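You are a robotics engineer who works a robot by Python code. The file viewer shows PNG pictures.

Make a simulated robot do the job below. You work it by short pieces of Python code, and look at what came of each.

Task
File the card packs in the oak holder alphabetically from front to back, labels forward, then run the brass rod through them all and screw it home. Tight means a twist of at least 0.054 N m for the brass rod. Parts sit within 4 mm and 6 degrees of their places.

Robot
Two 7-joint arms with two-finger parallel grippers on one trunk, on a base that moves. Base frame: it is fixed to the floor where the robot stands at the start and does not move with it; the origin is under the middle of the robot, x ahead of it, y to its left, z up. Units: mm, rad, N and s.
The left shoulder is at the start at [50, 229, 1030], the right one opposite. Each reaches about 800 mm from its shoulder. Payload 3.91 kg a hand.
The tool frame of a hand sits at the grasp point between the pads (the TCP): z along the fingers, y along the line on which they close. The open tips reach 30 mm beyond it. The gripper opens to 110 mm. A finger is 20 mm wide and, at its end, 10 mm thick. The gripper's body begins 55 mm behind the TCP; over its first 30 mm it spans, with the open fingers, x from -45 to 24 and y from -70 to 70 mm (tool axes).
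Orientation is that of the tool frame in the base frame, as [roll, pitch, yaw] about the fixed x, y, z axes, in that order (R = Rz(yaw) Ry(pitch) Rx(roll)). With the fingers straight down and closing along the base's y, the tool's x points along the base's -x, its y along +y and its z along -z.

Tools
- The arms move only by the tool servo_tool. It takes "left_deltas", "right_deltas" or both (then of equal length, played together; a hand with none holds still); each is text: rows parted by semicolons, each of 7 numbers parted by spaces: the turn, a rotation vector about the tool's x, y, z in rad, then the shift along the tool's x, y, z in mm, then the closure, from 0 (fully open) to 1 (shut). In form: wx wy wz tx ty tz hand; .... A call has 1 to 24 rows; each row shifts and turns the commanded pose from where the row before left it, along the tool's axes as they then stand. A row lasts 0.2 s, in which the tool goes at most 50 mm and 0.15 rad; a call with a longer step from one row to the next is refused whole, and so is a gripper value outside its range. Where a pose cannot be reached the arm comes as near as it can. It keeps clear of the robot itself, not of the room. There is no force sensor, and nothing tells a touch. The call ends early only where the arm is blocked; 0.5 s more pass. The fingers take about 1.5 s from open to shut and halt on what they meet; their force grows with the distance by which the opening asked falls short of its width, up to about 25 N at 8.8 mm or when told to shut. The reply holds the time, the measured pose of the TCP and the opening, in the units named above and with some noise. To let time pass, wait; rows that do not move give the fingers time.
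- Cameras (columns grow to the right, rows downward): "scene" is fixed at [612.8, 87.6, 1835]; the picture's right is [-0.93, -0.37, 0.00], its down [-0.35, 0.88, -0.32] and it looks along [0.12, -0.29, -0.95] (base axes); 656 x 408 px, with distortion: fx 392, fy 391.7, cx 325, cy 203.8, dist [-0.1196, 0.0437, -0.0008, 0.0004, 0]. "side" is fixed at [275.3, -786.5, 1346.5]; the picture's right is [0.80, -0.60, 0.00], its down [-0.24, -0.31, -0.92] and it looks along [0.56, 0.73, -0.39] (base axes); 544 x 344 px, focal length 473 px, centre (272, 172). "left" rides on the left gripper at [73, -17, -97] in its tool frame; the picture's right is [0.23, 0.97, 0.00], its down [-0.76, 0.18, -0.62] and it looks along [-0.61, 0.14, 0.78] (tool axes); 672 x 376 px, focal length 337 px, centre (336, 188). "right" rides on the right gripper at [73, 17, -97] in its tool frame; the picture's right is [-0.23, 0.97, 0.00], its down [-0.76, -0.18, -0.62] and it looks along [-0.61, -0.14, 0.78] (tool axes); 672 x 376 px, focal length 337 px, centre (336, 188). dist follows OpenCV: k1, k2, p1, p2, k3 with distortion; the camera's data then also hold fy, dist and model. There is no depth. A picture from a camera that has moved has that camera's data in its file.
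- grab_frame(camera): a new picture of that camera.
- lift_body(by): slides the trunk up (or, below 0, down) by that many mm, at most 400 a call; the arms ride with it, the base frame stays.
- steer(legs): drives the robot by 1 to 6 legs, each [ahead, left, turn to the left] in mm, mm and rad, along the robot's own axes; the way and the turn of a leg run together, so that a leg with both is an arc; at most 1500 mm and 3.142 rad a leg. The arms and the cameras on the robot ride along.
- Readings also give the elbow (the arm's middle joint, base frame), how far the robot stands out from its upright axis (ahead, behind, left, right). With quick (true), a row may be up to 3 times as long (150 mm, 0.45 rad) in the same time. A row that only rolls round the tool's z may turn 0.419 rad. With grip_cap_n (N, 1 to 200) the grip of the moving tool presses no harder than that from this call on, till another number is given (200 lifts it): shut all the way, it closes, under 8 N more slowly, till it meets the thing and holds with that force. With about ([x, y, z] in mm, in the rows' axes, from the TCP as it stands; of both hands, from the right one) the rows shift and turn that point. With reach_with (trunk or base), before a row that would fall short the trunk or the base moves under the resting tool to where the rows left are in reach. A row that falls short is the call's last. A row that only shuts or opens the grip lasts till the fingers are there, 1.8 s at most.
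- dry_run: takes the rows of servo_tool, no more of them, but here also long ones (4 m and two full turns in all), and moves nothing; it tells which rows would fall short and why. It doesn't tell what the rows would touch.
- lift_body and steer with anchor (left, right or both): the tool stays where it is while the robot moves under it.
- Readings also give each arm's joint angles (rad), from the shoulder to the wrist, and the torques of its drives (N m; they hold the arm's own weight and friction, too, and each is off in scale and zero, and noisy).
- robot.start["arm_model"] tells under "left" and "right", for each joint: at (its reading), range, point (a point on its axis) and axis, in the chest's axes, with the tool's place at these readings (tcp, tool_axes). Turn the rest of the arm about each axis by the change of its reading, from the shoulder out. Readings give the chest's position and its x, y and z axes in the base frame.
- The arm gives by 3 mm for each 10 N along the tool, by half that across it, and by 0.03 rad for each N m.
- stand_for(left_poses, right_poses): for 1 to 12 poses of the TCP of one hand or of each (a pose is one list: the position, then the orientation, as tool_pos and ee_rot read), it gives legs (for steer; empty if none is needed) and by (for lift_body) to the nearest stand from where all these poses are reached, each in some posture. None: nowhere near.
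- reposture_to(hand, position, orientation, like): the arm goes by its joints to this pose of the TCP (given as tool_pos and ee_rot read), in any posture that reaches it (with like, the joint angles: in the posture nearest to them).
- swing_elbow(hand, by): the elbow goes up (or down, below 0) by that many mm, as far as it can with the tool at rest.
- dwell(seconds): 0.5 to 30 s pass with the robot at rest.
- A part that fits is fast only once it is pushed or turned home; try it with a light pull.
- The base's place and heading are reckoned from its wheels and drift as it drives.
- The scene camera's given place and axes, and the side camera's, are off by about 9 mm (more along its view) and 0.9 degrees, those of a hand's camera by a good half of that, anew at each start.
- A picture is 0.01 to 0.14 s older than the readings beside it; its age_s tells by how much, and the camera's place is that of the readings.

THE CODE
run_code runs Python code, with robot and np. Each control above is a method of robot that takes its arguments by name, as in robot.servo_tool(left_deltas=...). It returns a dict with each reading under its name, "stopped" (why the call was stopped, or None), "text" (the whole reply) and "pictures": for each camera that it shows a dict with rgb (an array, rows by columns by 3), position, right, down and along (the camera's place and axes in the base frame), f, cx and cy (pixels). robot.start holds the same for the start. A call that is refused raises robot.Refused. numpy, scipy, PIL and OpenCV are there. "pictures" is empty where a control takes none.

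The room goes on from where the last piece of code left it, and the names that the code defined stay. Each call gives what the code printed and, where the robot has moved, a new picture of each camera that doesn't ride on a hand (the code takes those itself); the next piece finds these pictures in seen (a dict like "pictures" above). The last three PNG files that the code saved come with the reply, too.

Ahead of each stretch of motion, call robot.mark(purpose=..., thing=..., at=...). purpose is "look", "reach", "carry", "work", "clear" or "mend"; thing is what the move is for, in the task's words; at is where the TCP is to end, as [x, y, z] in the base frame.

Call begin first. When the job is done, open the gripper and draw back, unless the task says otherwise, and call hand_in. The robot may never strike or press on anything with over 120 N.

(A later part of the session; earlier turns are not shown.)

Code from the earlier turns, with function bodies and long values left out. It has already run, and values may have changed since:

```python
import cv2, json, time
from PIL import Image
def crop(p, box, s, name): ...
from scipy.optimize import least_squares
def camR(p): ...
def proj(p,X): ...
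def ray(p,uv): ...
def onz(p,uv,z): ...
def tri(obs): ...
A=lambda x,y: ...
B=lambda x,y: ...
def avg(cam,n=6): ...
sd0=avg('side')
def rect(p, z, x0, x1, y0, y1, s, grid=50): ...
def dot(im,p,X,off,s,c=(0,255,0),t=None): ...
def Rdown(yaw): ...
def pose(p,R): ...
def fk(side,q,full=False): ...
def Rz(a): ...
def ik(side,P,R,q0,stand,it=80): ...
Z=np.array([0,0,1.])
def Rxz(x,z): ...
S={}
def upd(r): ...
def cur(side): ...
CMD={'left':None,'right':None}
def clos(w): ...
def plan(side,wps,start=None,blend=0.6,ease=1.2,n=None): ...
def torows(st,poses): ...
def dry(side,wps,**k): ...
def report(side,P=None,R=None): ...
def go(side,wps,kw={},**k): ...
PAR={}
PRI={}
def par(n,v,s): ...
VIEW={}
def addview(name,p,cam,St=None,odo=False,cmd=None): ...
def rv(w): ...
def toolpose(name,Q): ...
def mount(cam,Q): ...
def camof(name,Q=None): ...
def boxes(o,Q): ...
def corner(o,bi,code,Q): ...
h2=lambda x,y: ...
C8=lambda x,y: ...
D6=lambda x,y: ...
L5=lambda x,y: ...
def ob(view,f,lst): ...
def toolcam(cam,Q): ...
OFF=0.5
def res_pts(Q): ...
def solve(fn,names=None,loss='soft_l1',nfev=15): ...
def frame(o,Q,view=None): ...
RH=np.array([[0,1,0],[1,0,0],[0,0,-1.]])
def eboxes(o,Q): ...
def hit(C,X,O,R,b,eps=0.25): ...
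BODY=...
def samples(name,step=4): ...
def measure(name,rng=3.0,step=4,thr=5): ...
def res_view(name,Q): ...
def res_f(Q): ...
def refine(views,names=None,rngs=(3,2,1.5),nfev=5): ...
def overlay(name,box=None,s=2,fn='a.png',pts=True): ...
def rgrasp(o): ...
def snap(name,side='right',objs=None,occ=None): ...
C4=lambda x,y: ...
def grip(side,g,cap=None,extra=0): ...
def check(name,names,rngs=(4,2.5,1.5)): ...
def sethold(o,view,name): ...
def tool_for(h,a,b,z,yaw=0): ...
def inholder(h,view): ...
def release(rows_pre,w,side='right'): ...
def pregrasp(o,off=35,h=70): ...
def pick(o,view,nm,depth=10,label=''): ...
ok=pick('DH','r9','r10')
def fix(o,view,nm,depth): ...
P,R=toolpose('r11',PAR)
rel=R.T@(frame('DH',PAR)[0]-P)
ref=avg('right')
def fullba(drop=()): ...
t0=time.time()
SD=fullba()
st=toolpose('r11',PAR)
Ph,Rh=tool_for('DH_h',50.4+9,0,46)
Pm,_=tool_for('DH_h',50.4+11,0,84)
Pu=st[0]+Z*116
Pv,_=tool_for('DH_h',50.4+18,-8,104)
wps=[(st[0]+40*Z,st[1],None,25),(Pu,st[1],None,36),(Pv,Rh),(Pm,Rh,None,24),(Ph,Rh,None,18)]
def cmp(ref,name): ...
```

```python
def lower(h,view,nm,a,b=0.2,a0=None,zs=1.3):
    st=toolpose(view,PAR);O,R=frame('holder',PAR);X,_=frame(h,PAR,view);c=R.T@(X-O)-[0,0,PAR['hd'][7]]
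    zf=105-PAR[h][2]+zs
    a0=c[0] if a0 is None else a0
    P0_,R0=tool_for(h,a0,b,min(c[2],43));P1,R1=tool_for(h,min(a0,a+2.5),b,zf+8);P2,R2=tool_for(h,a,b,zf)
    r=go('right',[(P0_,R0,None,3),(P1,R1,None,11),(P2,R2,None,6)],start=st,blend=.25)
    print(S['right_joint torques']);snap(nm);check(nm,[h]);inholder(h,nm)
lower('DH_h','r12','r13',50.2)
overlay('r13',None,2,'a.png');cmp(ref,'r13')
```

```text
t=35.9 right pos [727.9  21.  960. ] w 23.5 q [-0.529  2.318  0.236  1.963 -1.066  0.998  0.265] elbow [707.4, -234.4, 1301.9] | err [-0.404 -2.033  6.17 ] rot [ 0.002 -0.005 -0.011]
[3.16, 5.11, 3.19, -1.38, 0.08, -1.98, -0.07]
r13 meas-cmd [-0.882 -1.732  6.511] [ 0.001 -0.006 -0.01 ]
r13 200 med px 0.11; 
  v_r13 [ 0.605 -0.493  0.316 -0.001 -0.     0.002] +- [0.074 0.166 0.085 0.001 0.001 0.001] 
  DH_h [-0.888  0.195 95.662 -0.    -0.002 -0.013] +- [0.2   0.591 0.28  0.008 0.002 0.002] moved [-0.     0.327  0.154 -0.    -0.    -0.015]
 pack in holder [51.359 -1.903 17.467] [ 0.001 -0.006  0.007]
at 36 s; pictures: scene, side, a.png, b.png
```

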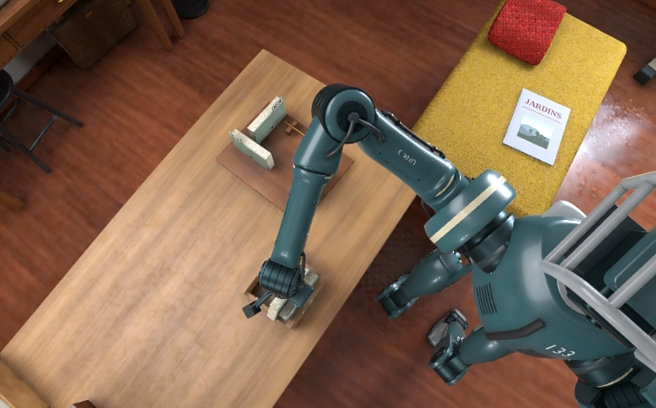

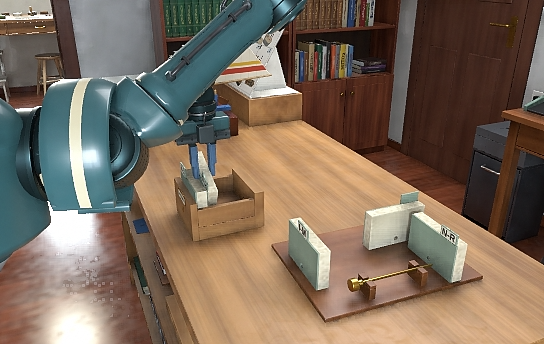

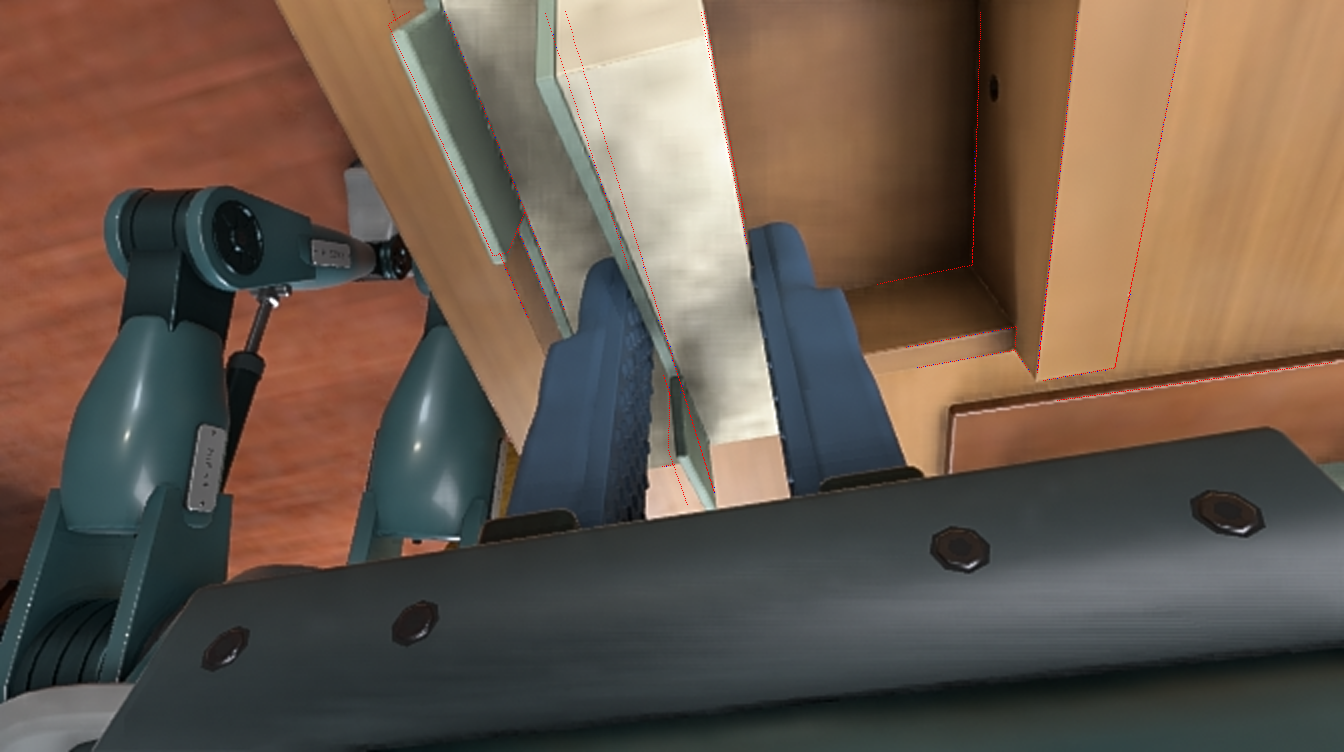

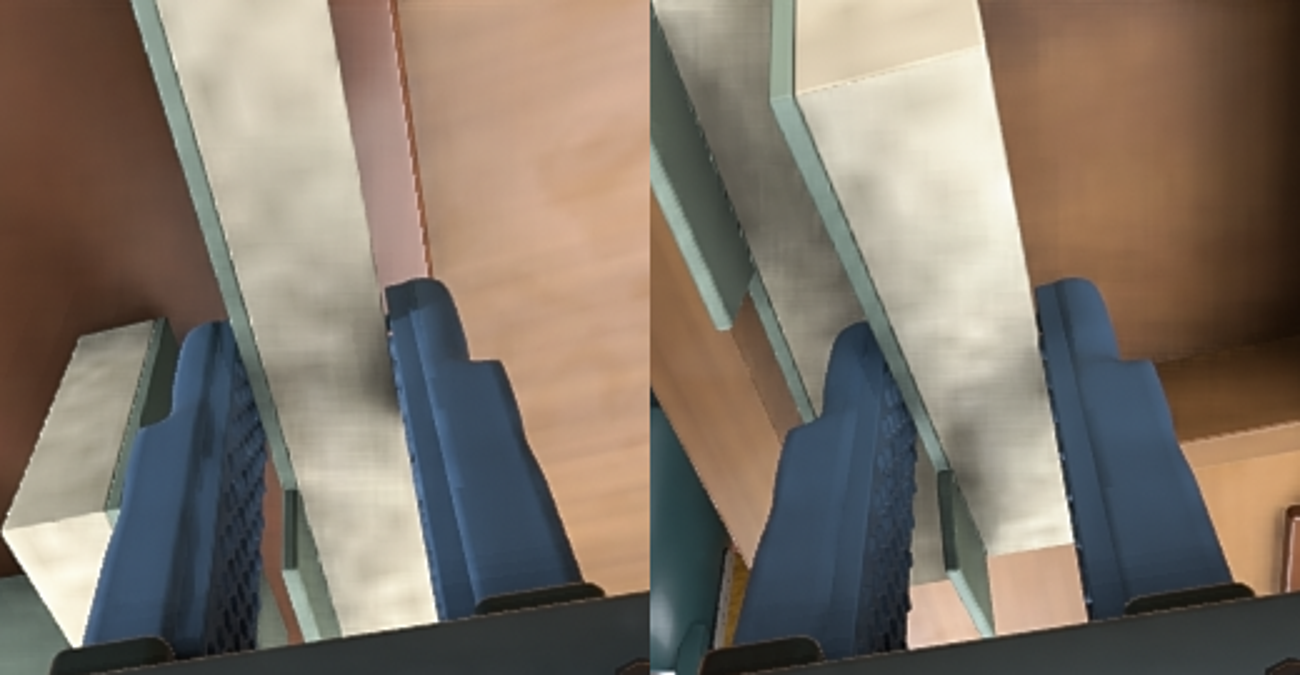

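```python
old=PAR['DH_h'].copy()
def held_pivot(old,ang,dx=0,dz=0):
    c=np.array([0,0,25.]);R=rv([0,ang,0]);return np.r_[c+R@(old[:3]-c)+[dx,0,dz],0,ang,0]
p=camof('r13')
def f(x):
    Q=dict(PAR);Q['DH2_h']=held_pivot(np.array([-.888,0,95.5,0,0,0]),*x);O,R=frame('DH2_h',Q,'r13')
    pts=[(-12,62.5,75),(12,62.5,75),(12,-62.5,75),(-9,62.5,75)];uv=[h2(537,79),h2(705,36),h2(779,435),h2(556,76)]
    return (proj(p,O+np.array(pts)@R.T)-OFF-np.array(uv)).ravel()
s=least_squares(f,[0.3,0,0]);print(s.x,s.fun)
par('DH2_h',held_pivot(np.array([-.888,0,95.5,0,0,0]),*s.x),[3,1,3,.01,.05,.01])
NOW=['mat','holder','AC_f','DH2_h','IM','NR','SZ'];VIEW['r13']['objs']=list(NOW)
check('r13',['DH2_h']);inholder('DH2_h','r13')
def cornersH(h,view):
    O,R=frame('holder',PAR);X,Ro=frame(h,PAR,view)
    for nm,c in dict(bl=(0,62.5,0),br=(0,-62.5,0),tl=(0,62.5,75),tr=(0,-62.5,75)).items(): print('  ',nm,R.T@(X+Ro@c-O)-[0,0,PAR['hd'][7]])
cornersH('DH2_h','r13');print(PAR['hd'])
overlay('r13',None,2,'a.png')
sdx=avg('side');scx=avg('scene');crop(sdx,(165,120,275,250),8,'b.png');crop(scx,(235,235,335,335),10,'c.png')
```

```text
[ 0.367 -1.534  0.215] [-0.456  0.442  1.401  0.01   1.705 -0.306  0.415 -0.707]
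r13 270 med px 0.10; 
  v_r13 [ 0.603 -0.486  0.314 -0.001 -0.     0.002] +- [0.074 0.163 0.084 0.001 0.001 0.001] 
  DH2_h [21.437 -0.172 91.228  0.001  0.35  -0.007] +- [1.027 0.477 0.452 0.006 0.01  0.003] moved [-1.507 -0.172 -0.107  0.001 -0.017 -0.007]
 pack in holder [51.113 20.416 21.967] [ 0.353 -0.006  0.002]
   bl [50.956 79.057 43.585]
   br [ 51.269 -38.226   0.348]
   tl [ 50.55   53.115 113.954]
   tr [ 50.862 -64.169  70.717]
[146.424  13.816 124.559  21.753   9.093  84.513  68.469  29.359  38.   ]
at 36 s; pictures: a.png, b.png, c.png
```

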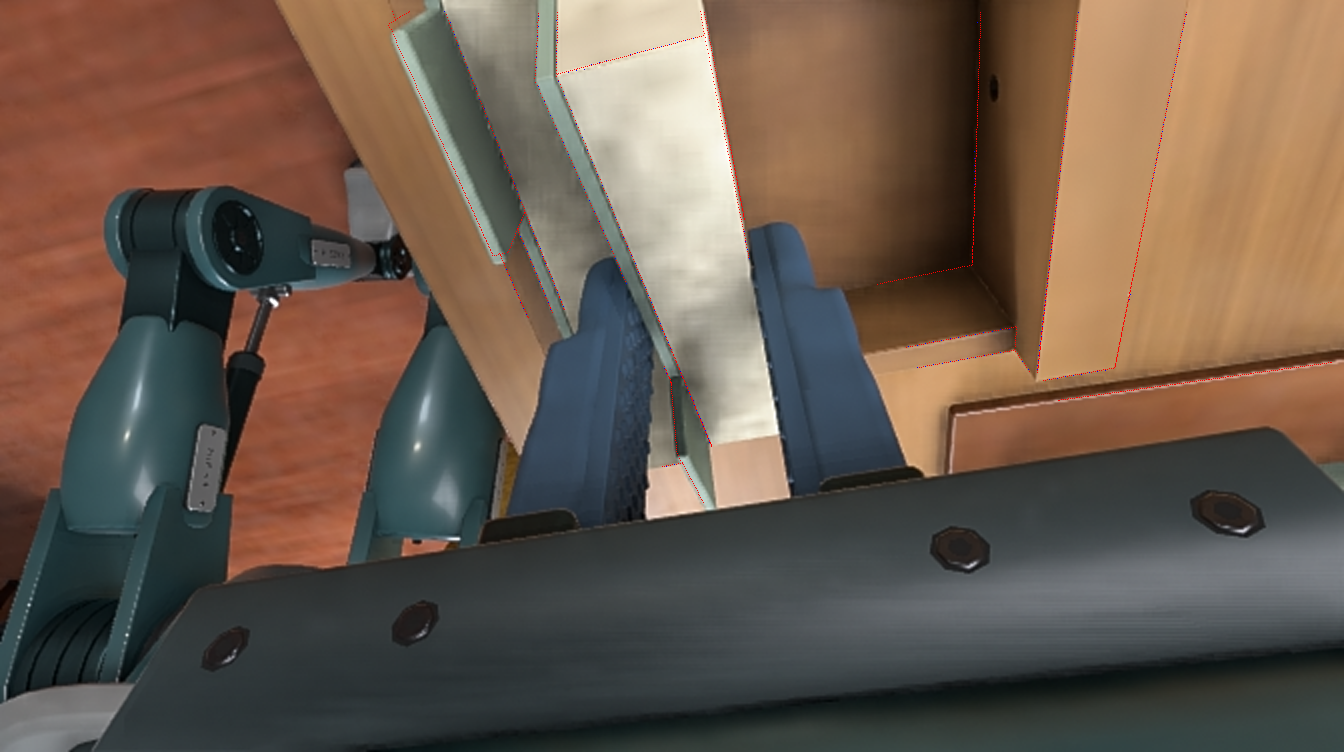

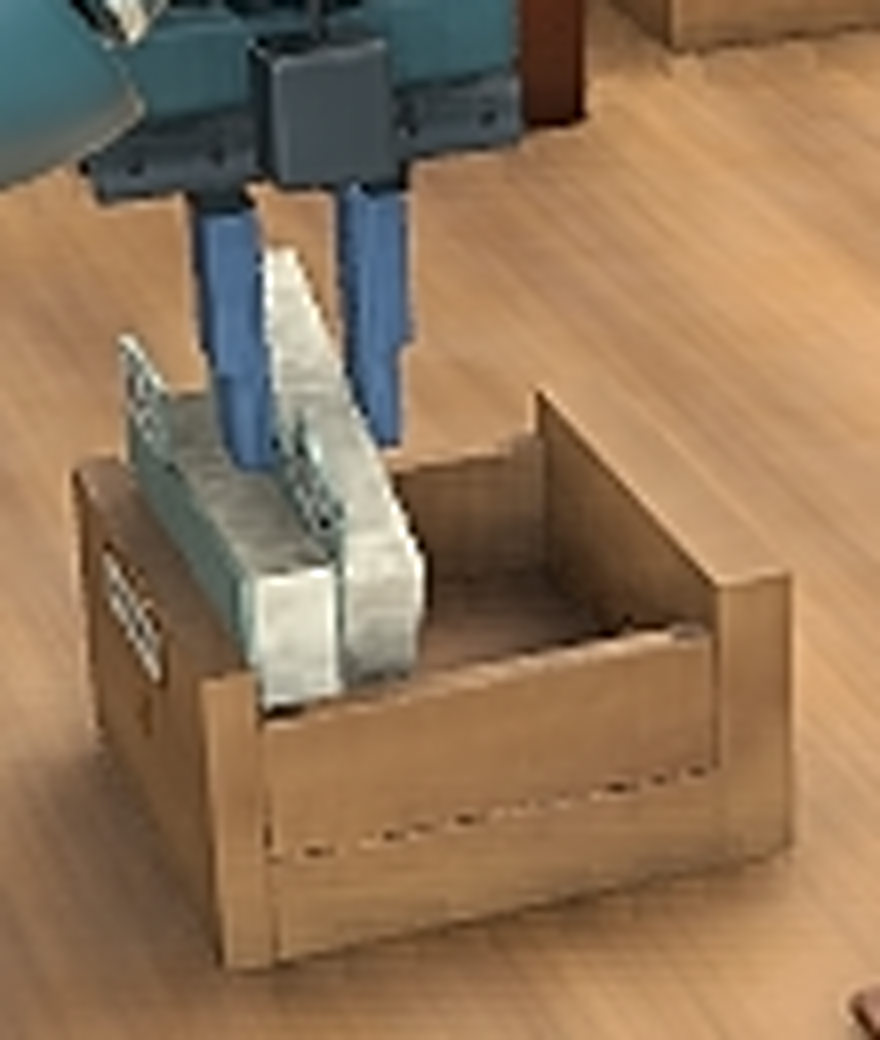

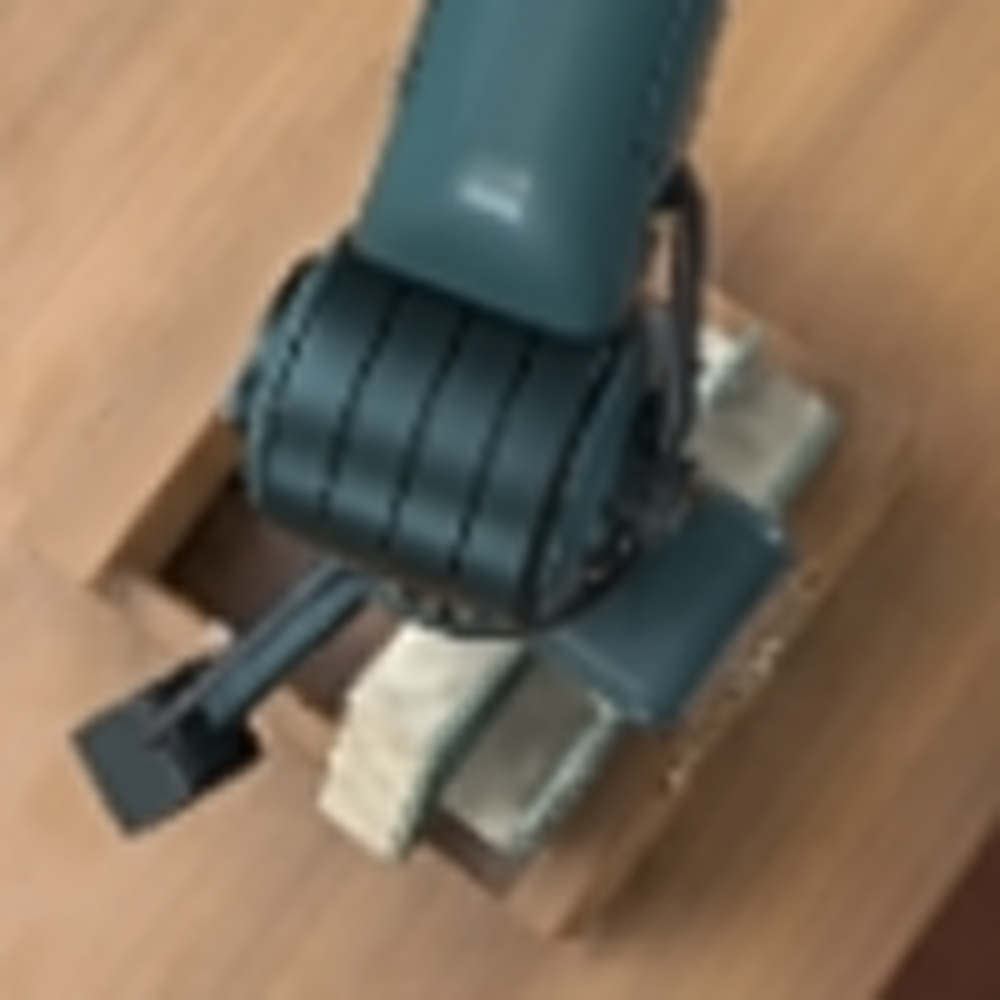

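```python
def tool_br(h,a,b,z,tilt,yaw=0):
    """right bottom corner of the held pack at (b,z); tilt>0: left end up"""
    O,R=frame('holder',PAR);Rp=R@Rz(yaw)@rv([tilt,0,0]);X=O+R@[a,b,PAR['hd'][7]+z]+Rp@[0,62.5,0];q=PAR[h];Rt=Rp@RH.T@rv(q[3:]).T
    return X-Rt@q[:3],Rt
PAR['DH2_h'][3]=0;PAR['DH2_h'][5]=0.002
st=CMD['right']
wps=[(*tool_br('DH2_h',53,-39,10,.353),None,9),(*tool_br('DH2_h',53,-49,23,.21),None,12),(*tool_br('DH2_h',53,-59.5,34,.08),None,12)]
dry('right',wps,start=st,blend=.3)
robot.mark(purpose='mend',thing='D-H card pack',at=wps[-1][0].round().tolist())
r=go('right',wps,start=st,blend=.3)
print(S['right_joint torques'])
par('DH3_h',PAR['DH2_h'],[1.5,1,1.5,.01,.03,.01]);NOW=['mat','holder','AC_f','DH3_h','IM','NR','SZ']
snap('r14');check('r14',['DH3_h']);inholder('DH3_h','r14');cornersH('DH3_h','r14')
overlay('r14',None,2,'a.png')
sdx=avg('side');scx=avg('scene')
def fixedview(name,p,cam,hv,objs):
    addview(name,p,cam);VIEW[name]['objs']=objs;VIEW[name]['hv']=hv
_frame=frame
def frame(o,Q,view=None):
    if view is not None and 'hv' in VIEW[view]: view=VIEW[view]['hv']
    return _frame(o,Q,view)
fixedview('tmp',sdx,'side','r14',['holder','AC_f','DH3_h']);overlay('tmp',(165,120,275,250),8,'b.png')
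fixedview('tmp',scx,'scene','r14',['holder','AC_f','DH3_h']);overlay('tmp',(235,235,335,335),10,'c.png');del VIEW['tmp']
```

```text
6 rows: every row is in reach
t=37.5 right pos [731.8  30.3 979. ] w 23.5 q [-0.717  2.375  0.443  1.742 -0.953  1.358  0.199] elbow [716.4, -191.9, 1288.9] | err [-0.693  2.608 -1.163] rot [ 0.001 -0.    -0.008]
[12.13, 4.34, 4.36, -2.58, -0.04, 0.22, 0.03]
r14 meas-cmd [-0.074  2.203 -0.91 ] [ 0.002 -0.001 -0.007]
r14 337 med px 0.15; 
  v_r14 [ 0.141 -0.778  0.352  0.001  0.     0.002] +- [0.088 0.15  0.082 0.001 0.001 0.   ] 
  DH3_h [21.976  0.067 91.195 -0.003  0.356 -0.005] +- [0.789 0.419 0.45  0.005 0.008 0.003] moved [ 0.539  0.239 -0.032 -0.003  0.005 -0.007]
 pack in holder [52.862  5.06  38.313] [ 0.089 -0.001  0.002]
   bl [52.744 67.312 43.873]
   br [ 52.98  -57.192  32.753]
   tl [ 52.65   60.64  118.575]
   tr [ 52.886 -63.864 107.456]
at 38 s; pictures: scene, side, a.png, b.png, c.png
```

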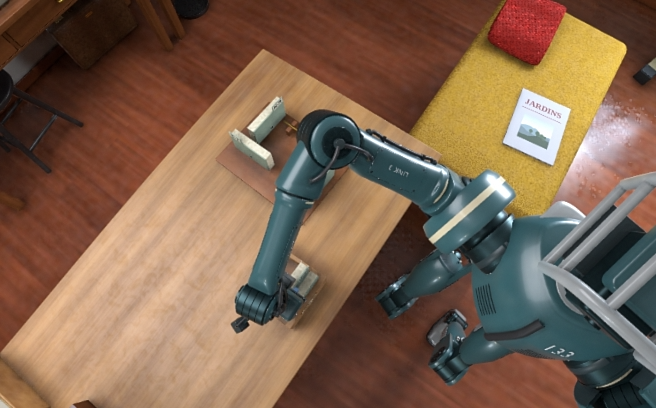

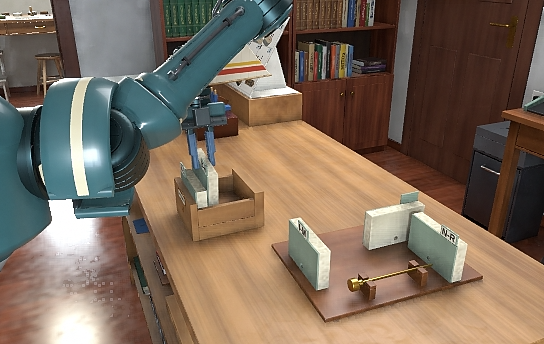

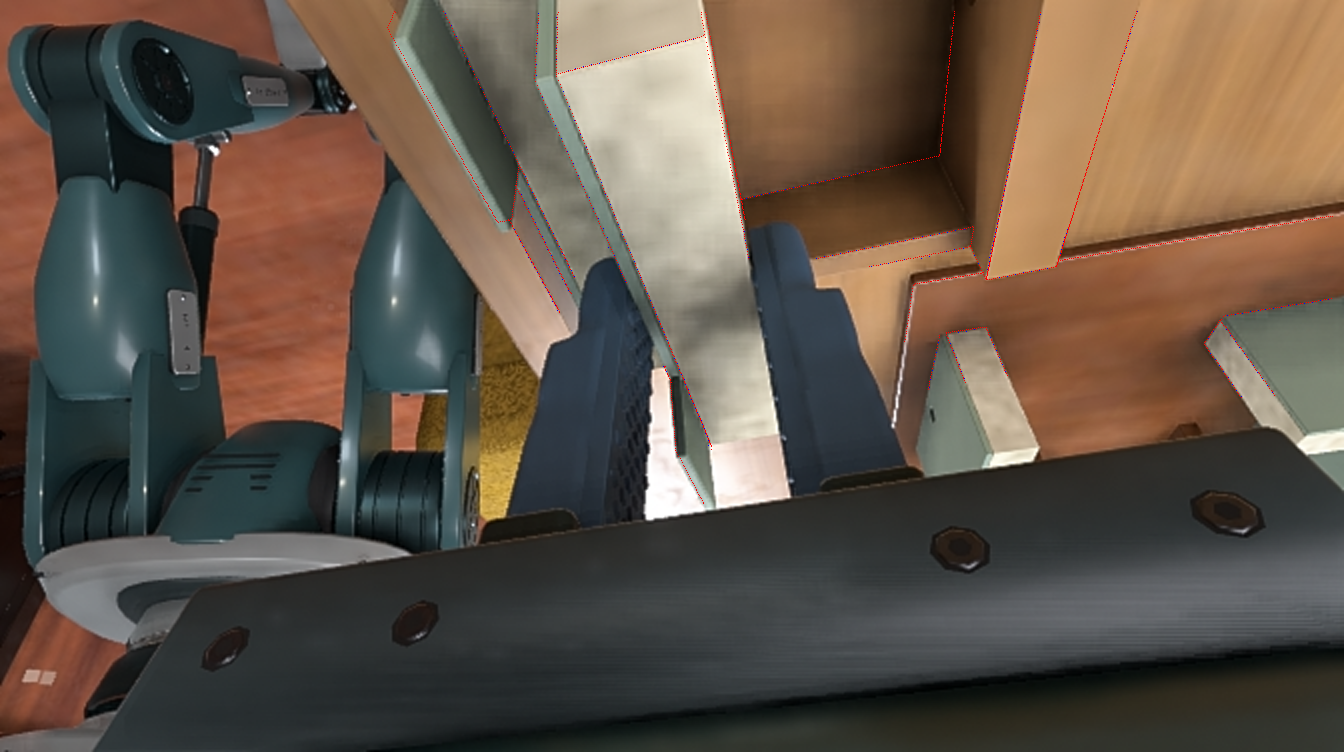

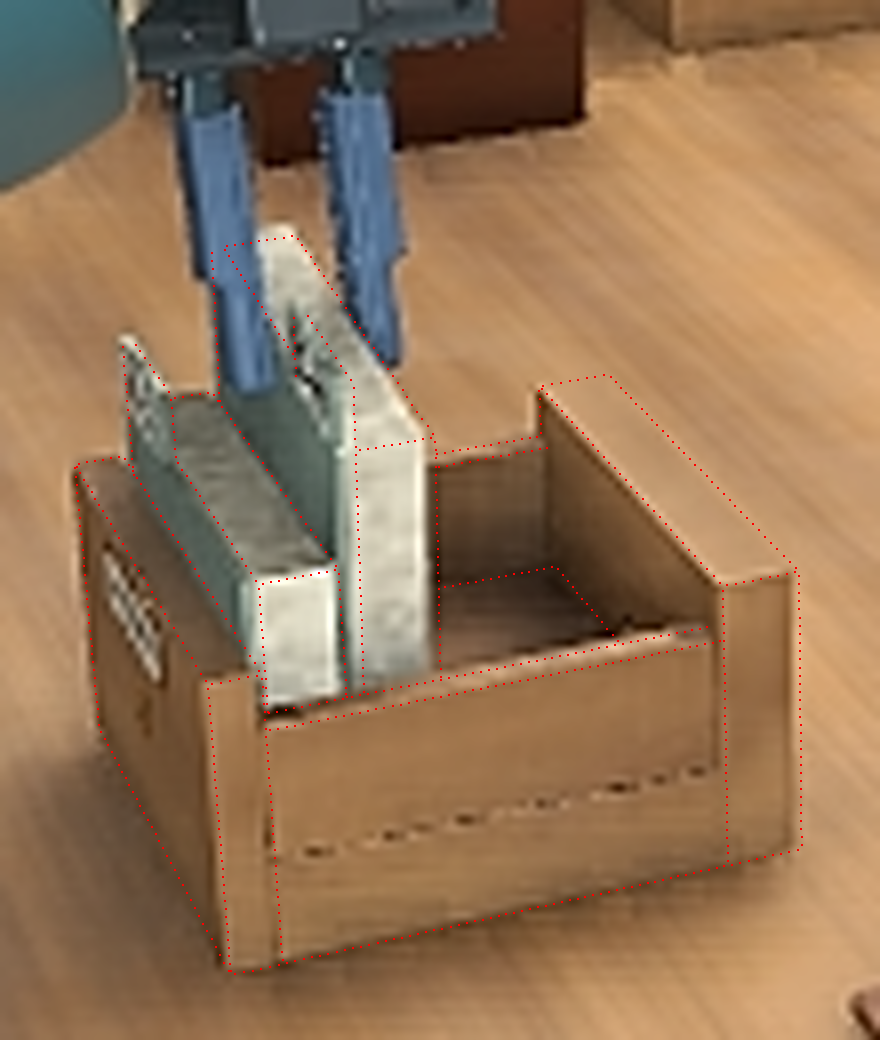

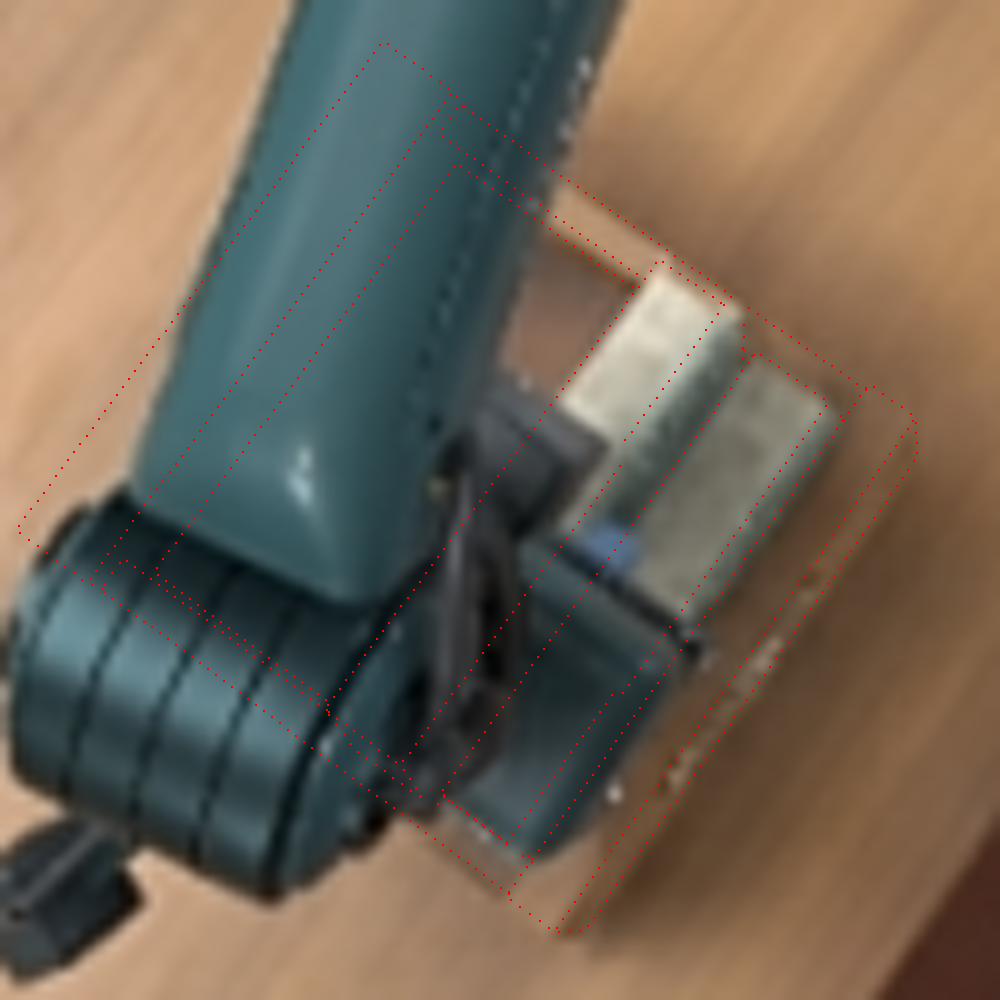

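```python
HCUR='holder'
def hname(view): return HCUR if view is None else VIEW[view].get('H','holder')
def frame(o,Q,view=None):
    if o=='holder': q=Q[hname(view)];return np.array([q[0],q[1],Q['zt'][0]]),rv([0,0,q[2]])
    q=Q[o]
    if o=='mat': return np.array([q[0],q[1],Q['zt'][0]]),rv([0,0,q[2]])
    if o.endswith('_f'):
        O,R=frame('holder',Q,view);return O+R@np.array([q[0],q[1],Q['hd'][7]]),R@rv([0,0,q[2]])
    if o.endswith('_h'):
        P,R=toolpose(VIEW[view].get('hv',view),Q);return P+R@q[:3],R@rv(q[3:])@RH
    return np.array([q[0],q[1],Q['zt'][0]+Q['matd'][2]]),rv([0,0,q[2]])
def newholder(name,views):
    global HCUR
    par(name,PAR[HCUR],[3,3,.02]);HCUR=name
    for v in views: VIEW[v]['H']=name
_snap=snap
def snap(name,side='right',objs=None,occ=None): _snap(name,side,objs,occ);VIEW[name]['H']=HCUR
newholder('holder2',['r14'])
check('r14',['holder2','DH3_h','AC_f']);inholder('DH3_h','r14');cornersH('DH3_h','r14')
a=cv2.resize(sd0['rgb'][160:250,205:275],None,fx=8,fy=8,interpolation=cv2.INTER_CUBIC);b=cv2.resize(sdx['rgb'][160:250,205:275],None,fx=8,fy=8,interpolation=cv2.INTER_CUBIC)
Image.fromarray(np.hstack([a,b,np.clip(128+3*(a.astype(int)-b),0,255).astype(np.uint8)])).save('a.png')
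fixedview('tmp',sdx,'side','r14',['holder']);VIEW['tmp']['occ']=['AC_f','DH3_h'];VIEW['tmp']['H']='holder3';par('holder3',PAR['holder'],[3,3,.02])
refine(['tmp'],['holder3'],rngs=(2,1.5));print(PAR['holder3']-PAR['holder']);del VIEW['tmp']
```

```text
r14 334 med px 0.08; 
  v_r14 [ 0.116  0.416  0.129  0.    -0.     0.   ] +- [0.272 0.401 0.106 0.001 0.001 0.001] 
  holder2 [679.649  36.712  -0.263] +- [0.268 0.38  0.002] moved [ 0.238  1.761 -0.006]
  DH3_h [21.931  0.132 91.175 -0.003  0.355 -0.005] +- [0.809 0.436 0.451 0.006 0.008 0.003] moved [-0.045  0.065 -0.02  -0.001 -0.001 -0.   ]
  AC_f [26.149  0.     0.002] +- [0.109 1.    0.002] moved [ 0.03  -0.037  0.001]
 pack in holder [52.894  4.634 38.123] [ 0.088 -0.003  0.006]
   bl [52.484 66.893 43.602]
   br [ 53.303 -57.624  32.645]
   tl [ 52.279  60.317 118.313]
   tr [ 53.098 -64.199 107.356]
tmp 75 med px 0.14; 
[-0.318  2.095 -0.002]
at 38 s; pictures: a.png
```

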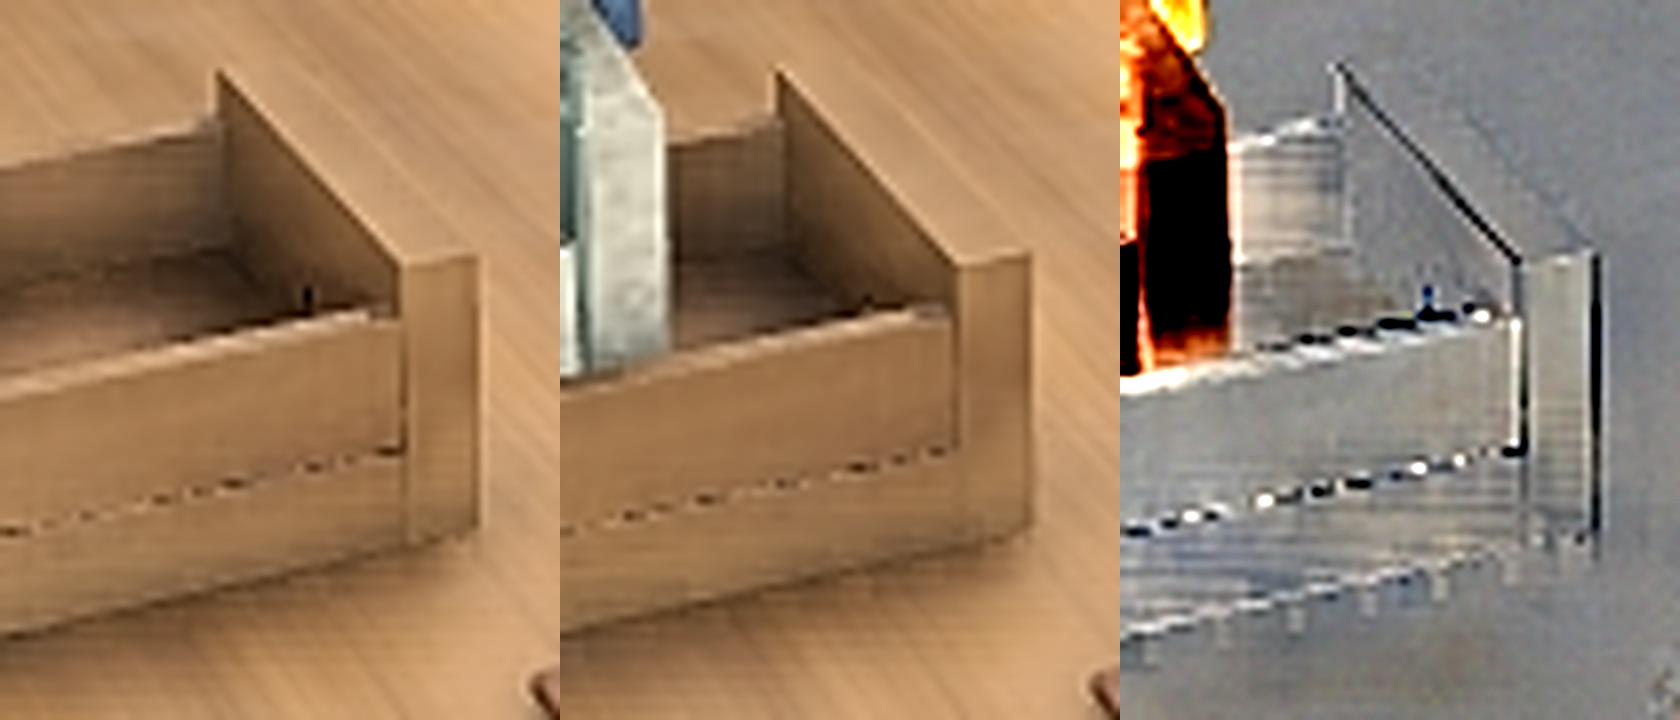

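```python
VIEW['r13']['H']='holder2'
PAR['DH3_h'][3]=0;PAR['DH3_h'][5]=-0.002
st=toolpose('r14',PAR)
wps=[(*tool_br('DH3_h',53,-63.5,33,.08),None,4),(*tool_br('DH3_h',53,-63.7,30,.025),None,3),(*tool_br('DH3_h',52.5,-62.8,22,0),None,6)]
robot.mark(purpose='carry',thing='D-H card pack',at=tool_br('DH3_h',50.2,-62.5,14,0)[0].round().tolist())
r=go('right',wps,start=st,blend=.15)
print(S['right_joint torques'])
newholder('holder3',[]);par('DH4_h',PAR['DH3_h'],[1.5,1,1.5,.01,.03,.01]);NOW=['mat','holder','AC_f','DH4_h','IM','NR','SZ']
snap('r15');check('r15',['DH4_h','holder3']);inholder('DH4_h','r15');cornersH('DH4_h','r15')
overlay('r15',None,2,'a.png')
```

```text
t=39.5 right pos [730.4  29.6 964.8] w 23.5 q [-0.819  2.391  0.499  1.677 -0.951  1.431  0.195] elbow [720.5, -175.6, 1274.5] | err [-2.624 -3.967  2.16 ] rot [0.002 0.003 0.004]
[8.83, 4.74, 3.88, -3.62, -0.46, -1.52, -0.02]
r15 meas-cmd [-1.995 -3.736  2.719] [0.003 0.003 0.004]
r15 292 med px 0.10; 
  v_r15 [ 0.476  0.823  0.565  0.    -0.     0.001] +- [0.253 0.365 0.067 0.001 0.001 0.001] 
  DH4_h [22.531 -0.055 91.02   0.     0.353 -0.008] +- [1.199 0.598 0.518 0.008 0.013 0.004] moved [ 0.6   -0.187 -0.155  0.    -0.003 -0.006]
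  holder3 [679.259  36.427  -0.262] +- [0.246 0.367 0.001] moved [-0.39  -0.285  0.001]
 pack in holder [51.647 -2.327 25.195] [0.    0.004 0.009]
   bl [51.079 60.171 25.199]
   br [ 52.214 -64.824  25.19 ]
   tl [ 51.404  60.168 100.199]
   tr [ 52.539 -64.827 100.189]
at 39 s; pictures: scene, side, a.png
```

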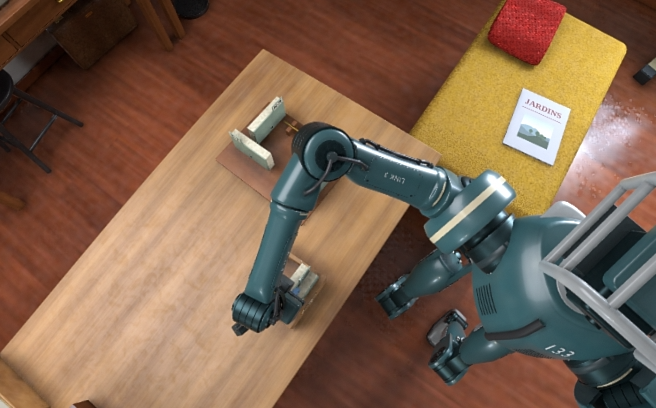

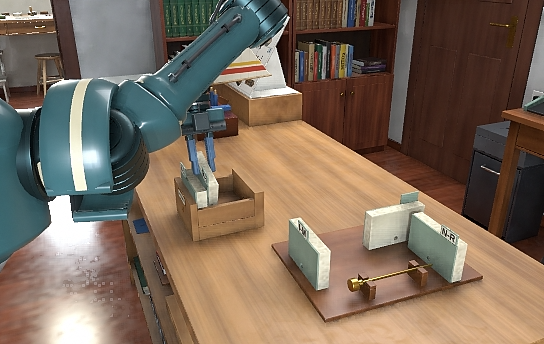

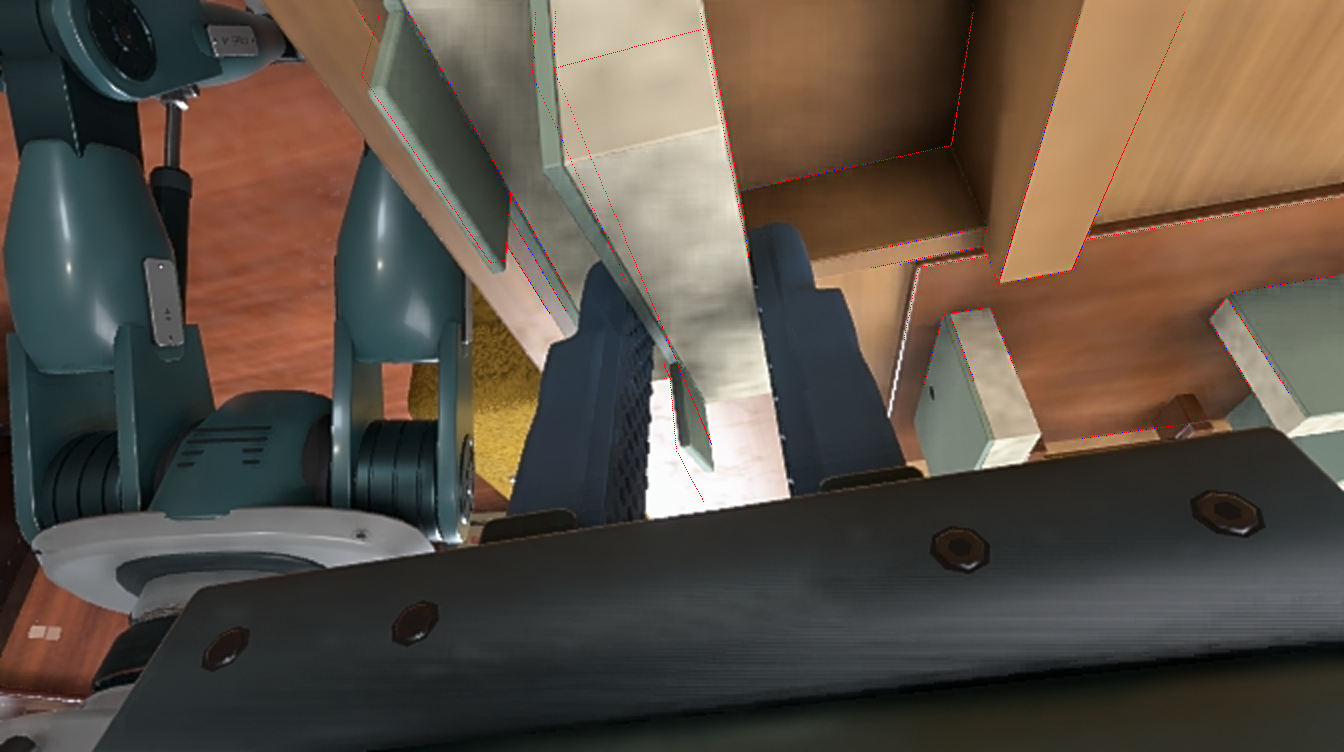

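```python
p=camof('r15')
def f(x):
    Q=dict(PAR);Q['DH4_h']=held_pivot(np.array([-.888,0,95.5,0,0,0]),*x);O,R=frame('DH4_h',Q,'r15')
    pts=[(-12,62.5,75),(12,62.5,75),(12,-62.5,75),(-9,62.5,75)];uv=[h2(545,167),h2(720,126),h2(772,392),h2(566,163)]
    return (proj(p,O+np.array(pts)@R.T)-OFF-np.array(uv)).ravel()
s=least_squares(f,[0.5,0,0]);print(s.x,s.fun)
par('DH4_h',held_pivot(np.array([-.888,0,95.5,0,0,0]),*s.x),[3,1,3,.01,.05,.01])
check('r15',['DH4_h','holder3']);inholder('DH4_h','r15');cornersH('DH4_h','r15')
overlay('r15',None,2,'a.png')
sdx=avg('side');scx=avg('scene')
fixedview('tmp',sdx,'side','r15',['holder','AC_f','DH4_h']);VIEW['tmp']['H']=HCUR;overlay('tmp',(165,120,275,250),8,'b.png')
fixedview('tmp',scx,'scene','r15',['holder','AC_f','DH4_h']);VIEW['tmp']['H']=HCUR;overlay('tmp',(235,235,335,335),10,'c.png');del VIEW['tmp']
```

```text
[ 0.592 -2.617  1.142] [-0.176  0.24   1.912 -0.285  1.36  -0.245  0.131 -0.296]
r15 381 med px 0.11; 
  v_r15 [ 0.476  0.824  0.565  0.    -0.     0.001] +- [0.253 0.365 0.067 0.001 0.001 0.001] 
  DH4_h [36.337 -0.27  84.486  0.001  0.591 -0.002] +- [0.26  0.077 0.318 0.001 0.002 0.001] moved [ 0.366 -0.27  -0.664  0.001 -0.001 -0.002]
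  holder3 [679.259  36.427  -0.262] +- [0.246 0.367 0.001] moved [ 0.  0. -0.]
 pack in holder [51.413 12.886 26.56 ] [0.239 0.005 0.003]
   bl [51.255 73.615 41.331]
   br [ 51.572 -47.843  11.788]
   tl [ 51.62   55.89  114.206]
   tr [ 51.936 -65.568  84.662]
at 39 s; pictures: a.png, b.png, c.png
```

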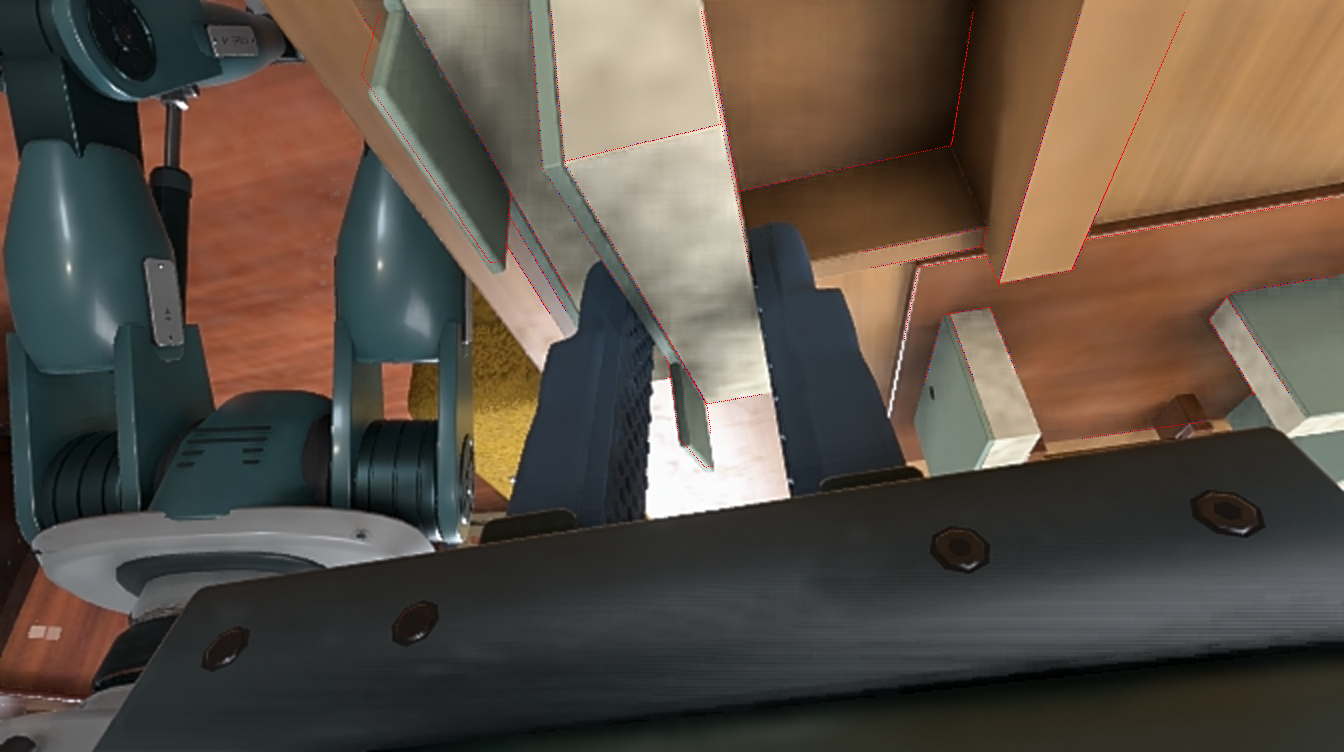

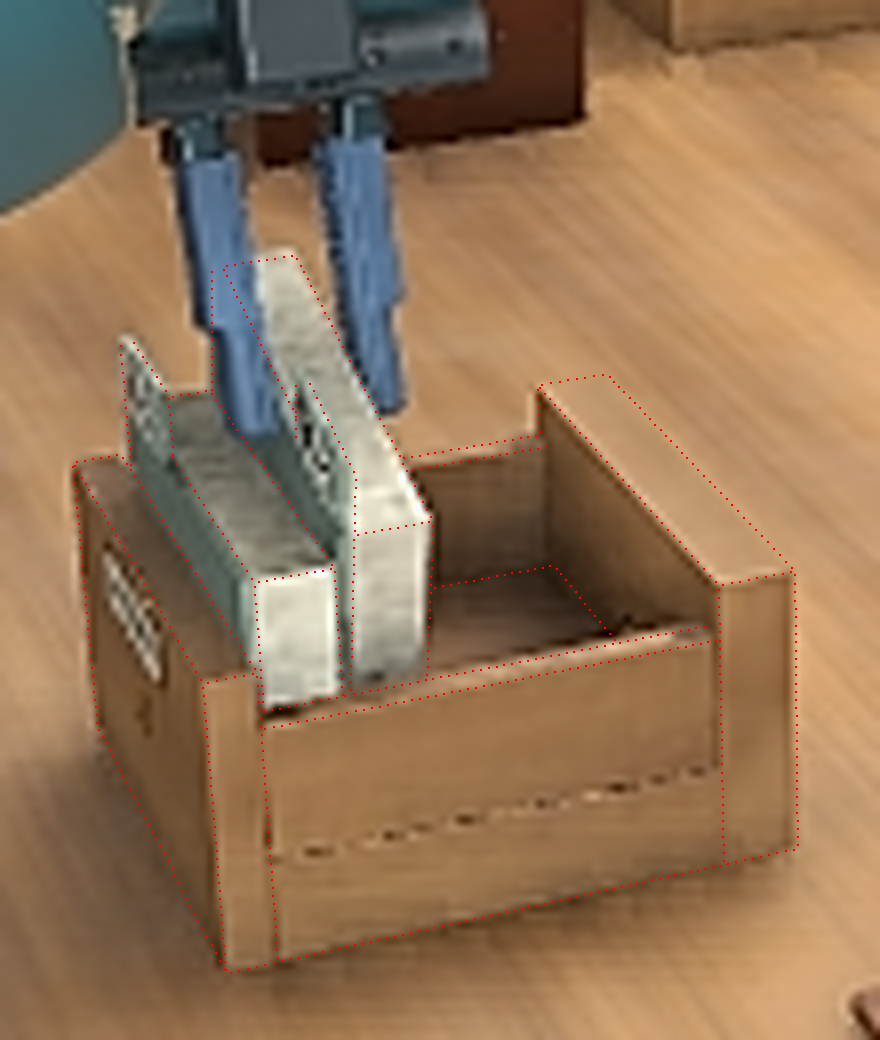

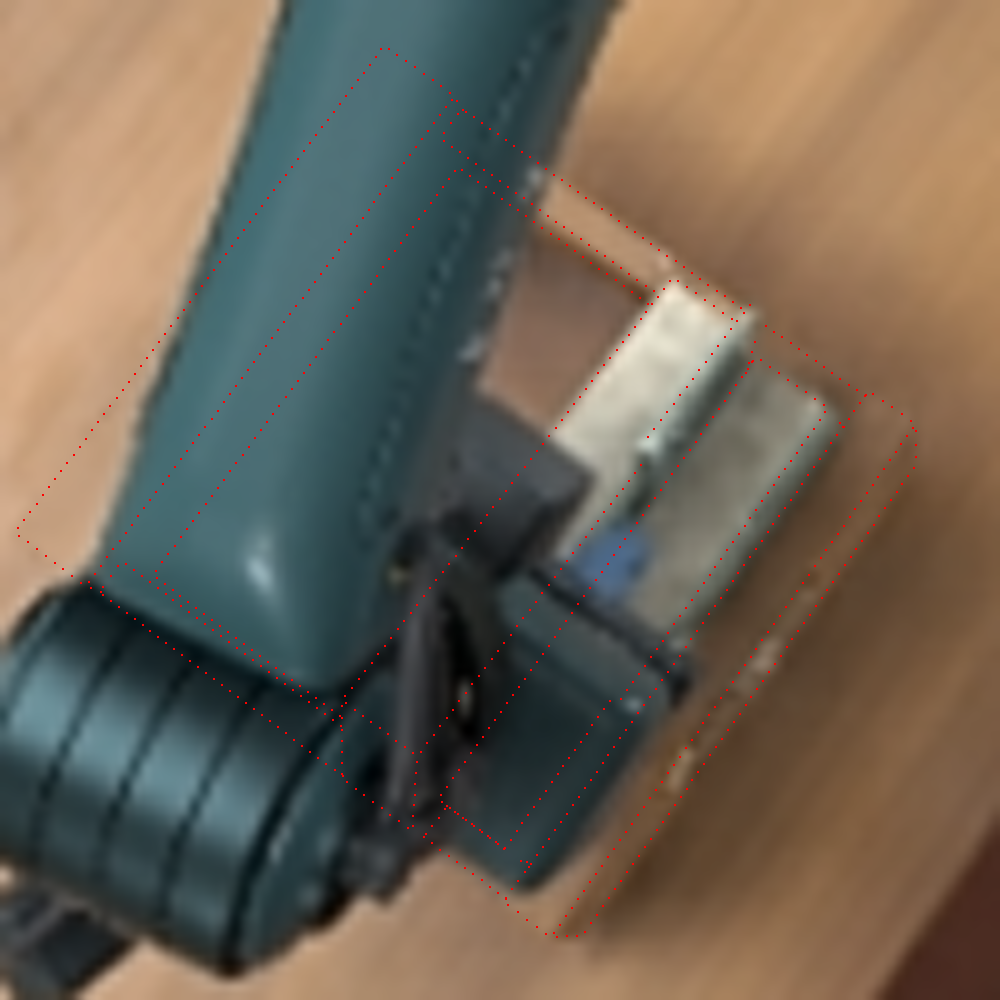

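```python
PAR['DH4_h'][3]=0;PAR['DH4_h'][5]=-0.002
st=CMD['right']
wps=[(*tool_br('DH4_h',55,-48,18,.239),None,8),(*tool_br('DH4_h',66,-57,33.5,.09),None,12),(*tool_br('DH4_h',66,-66,34,.08),None,4)]
r=dry('right',wps,start=st,blend=.2)
assert 'every row is in reach' in r['text']
robot.mark(purpose='mend',thing='D-H card pack',at=wps[-1][0].round().tolist())
r=go('right',wps,start=st,blend=.2)
print(S['right_joint torques'])
newholder('holder4',[]);par('DH5_h',PAR['DH4_h'],[1.5,1,1.5,.01,.03,.01]);NOW=['mat','holder','AC_f','DH5_h','IM','NR','SZ']
snap('r16');check('r16',['DH5_h','holder4']);inholder('DH5_h','r16');cornersH('DH5_h','r16')
overlay('r16',None,2,'a.png')
```

```text
6 rows: every row is in reach
t=40.9 right pos [744.5  25.2 977.1] w 23.3 q [-0.867  2.457  0.49   1.546 -0.888  1.588  0.117] elbow [716.0, -151.2, 1273.7] | err [-0.285  0.199 -0.886] rot [ 0.003  0.001 -0.002]
[13.16, 3.35, 3.91, -2.68, 0.07, 0.69, 0.0]
r16 meas-cmd [-0.164 -0.177 -0.62 ] [ 0.003 -0.001  0.001]
r16 534 med px 0.11; 
  v_r16 [-0.003  1.083 -0.211 -0.001 -0.001  0.001] +- [0.193 0.319 0.052 0.    0.001 0.001] 
  DH5_h [36.973 -0.225 84.049 -0.001  0.602 -0.002] +- [0.278 0.124 0.333 0.002 0.002 0.001] moved [ 0.636  0.044 -0.438 -0.001  0.011  0.   ]
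  holder4 [679.272  36.588  -0.262] +- [0.195 0.329 0.001] moved [0.012 0.161 0.   ]
 pack in holder [65.797 -2.022 38.211] [ 0.093 -0.002  0.002]
   bl [65.646 60.206 44.038]
   br [ 65.948 -64.25   32.384]
   tl [ 65.532  53.213 118.711]
   tr [ 65.834 -71.242 107.057]
at 41 s; pictures: scene, side, a.png
```

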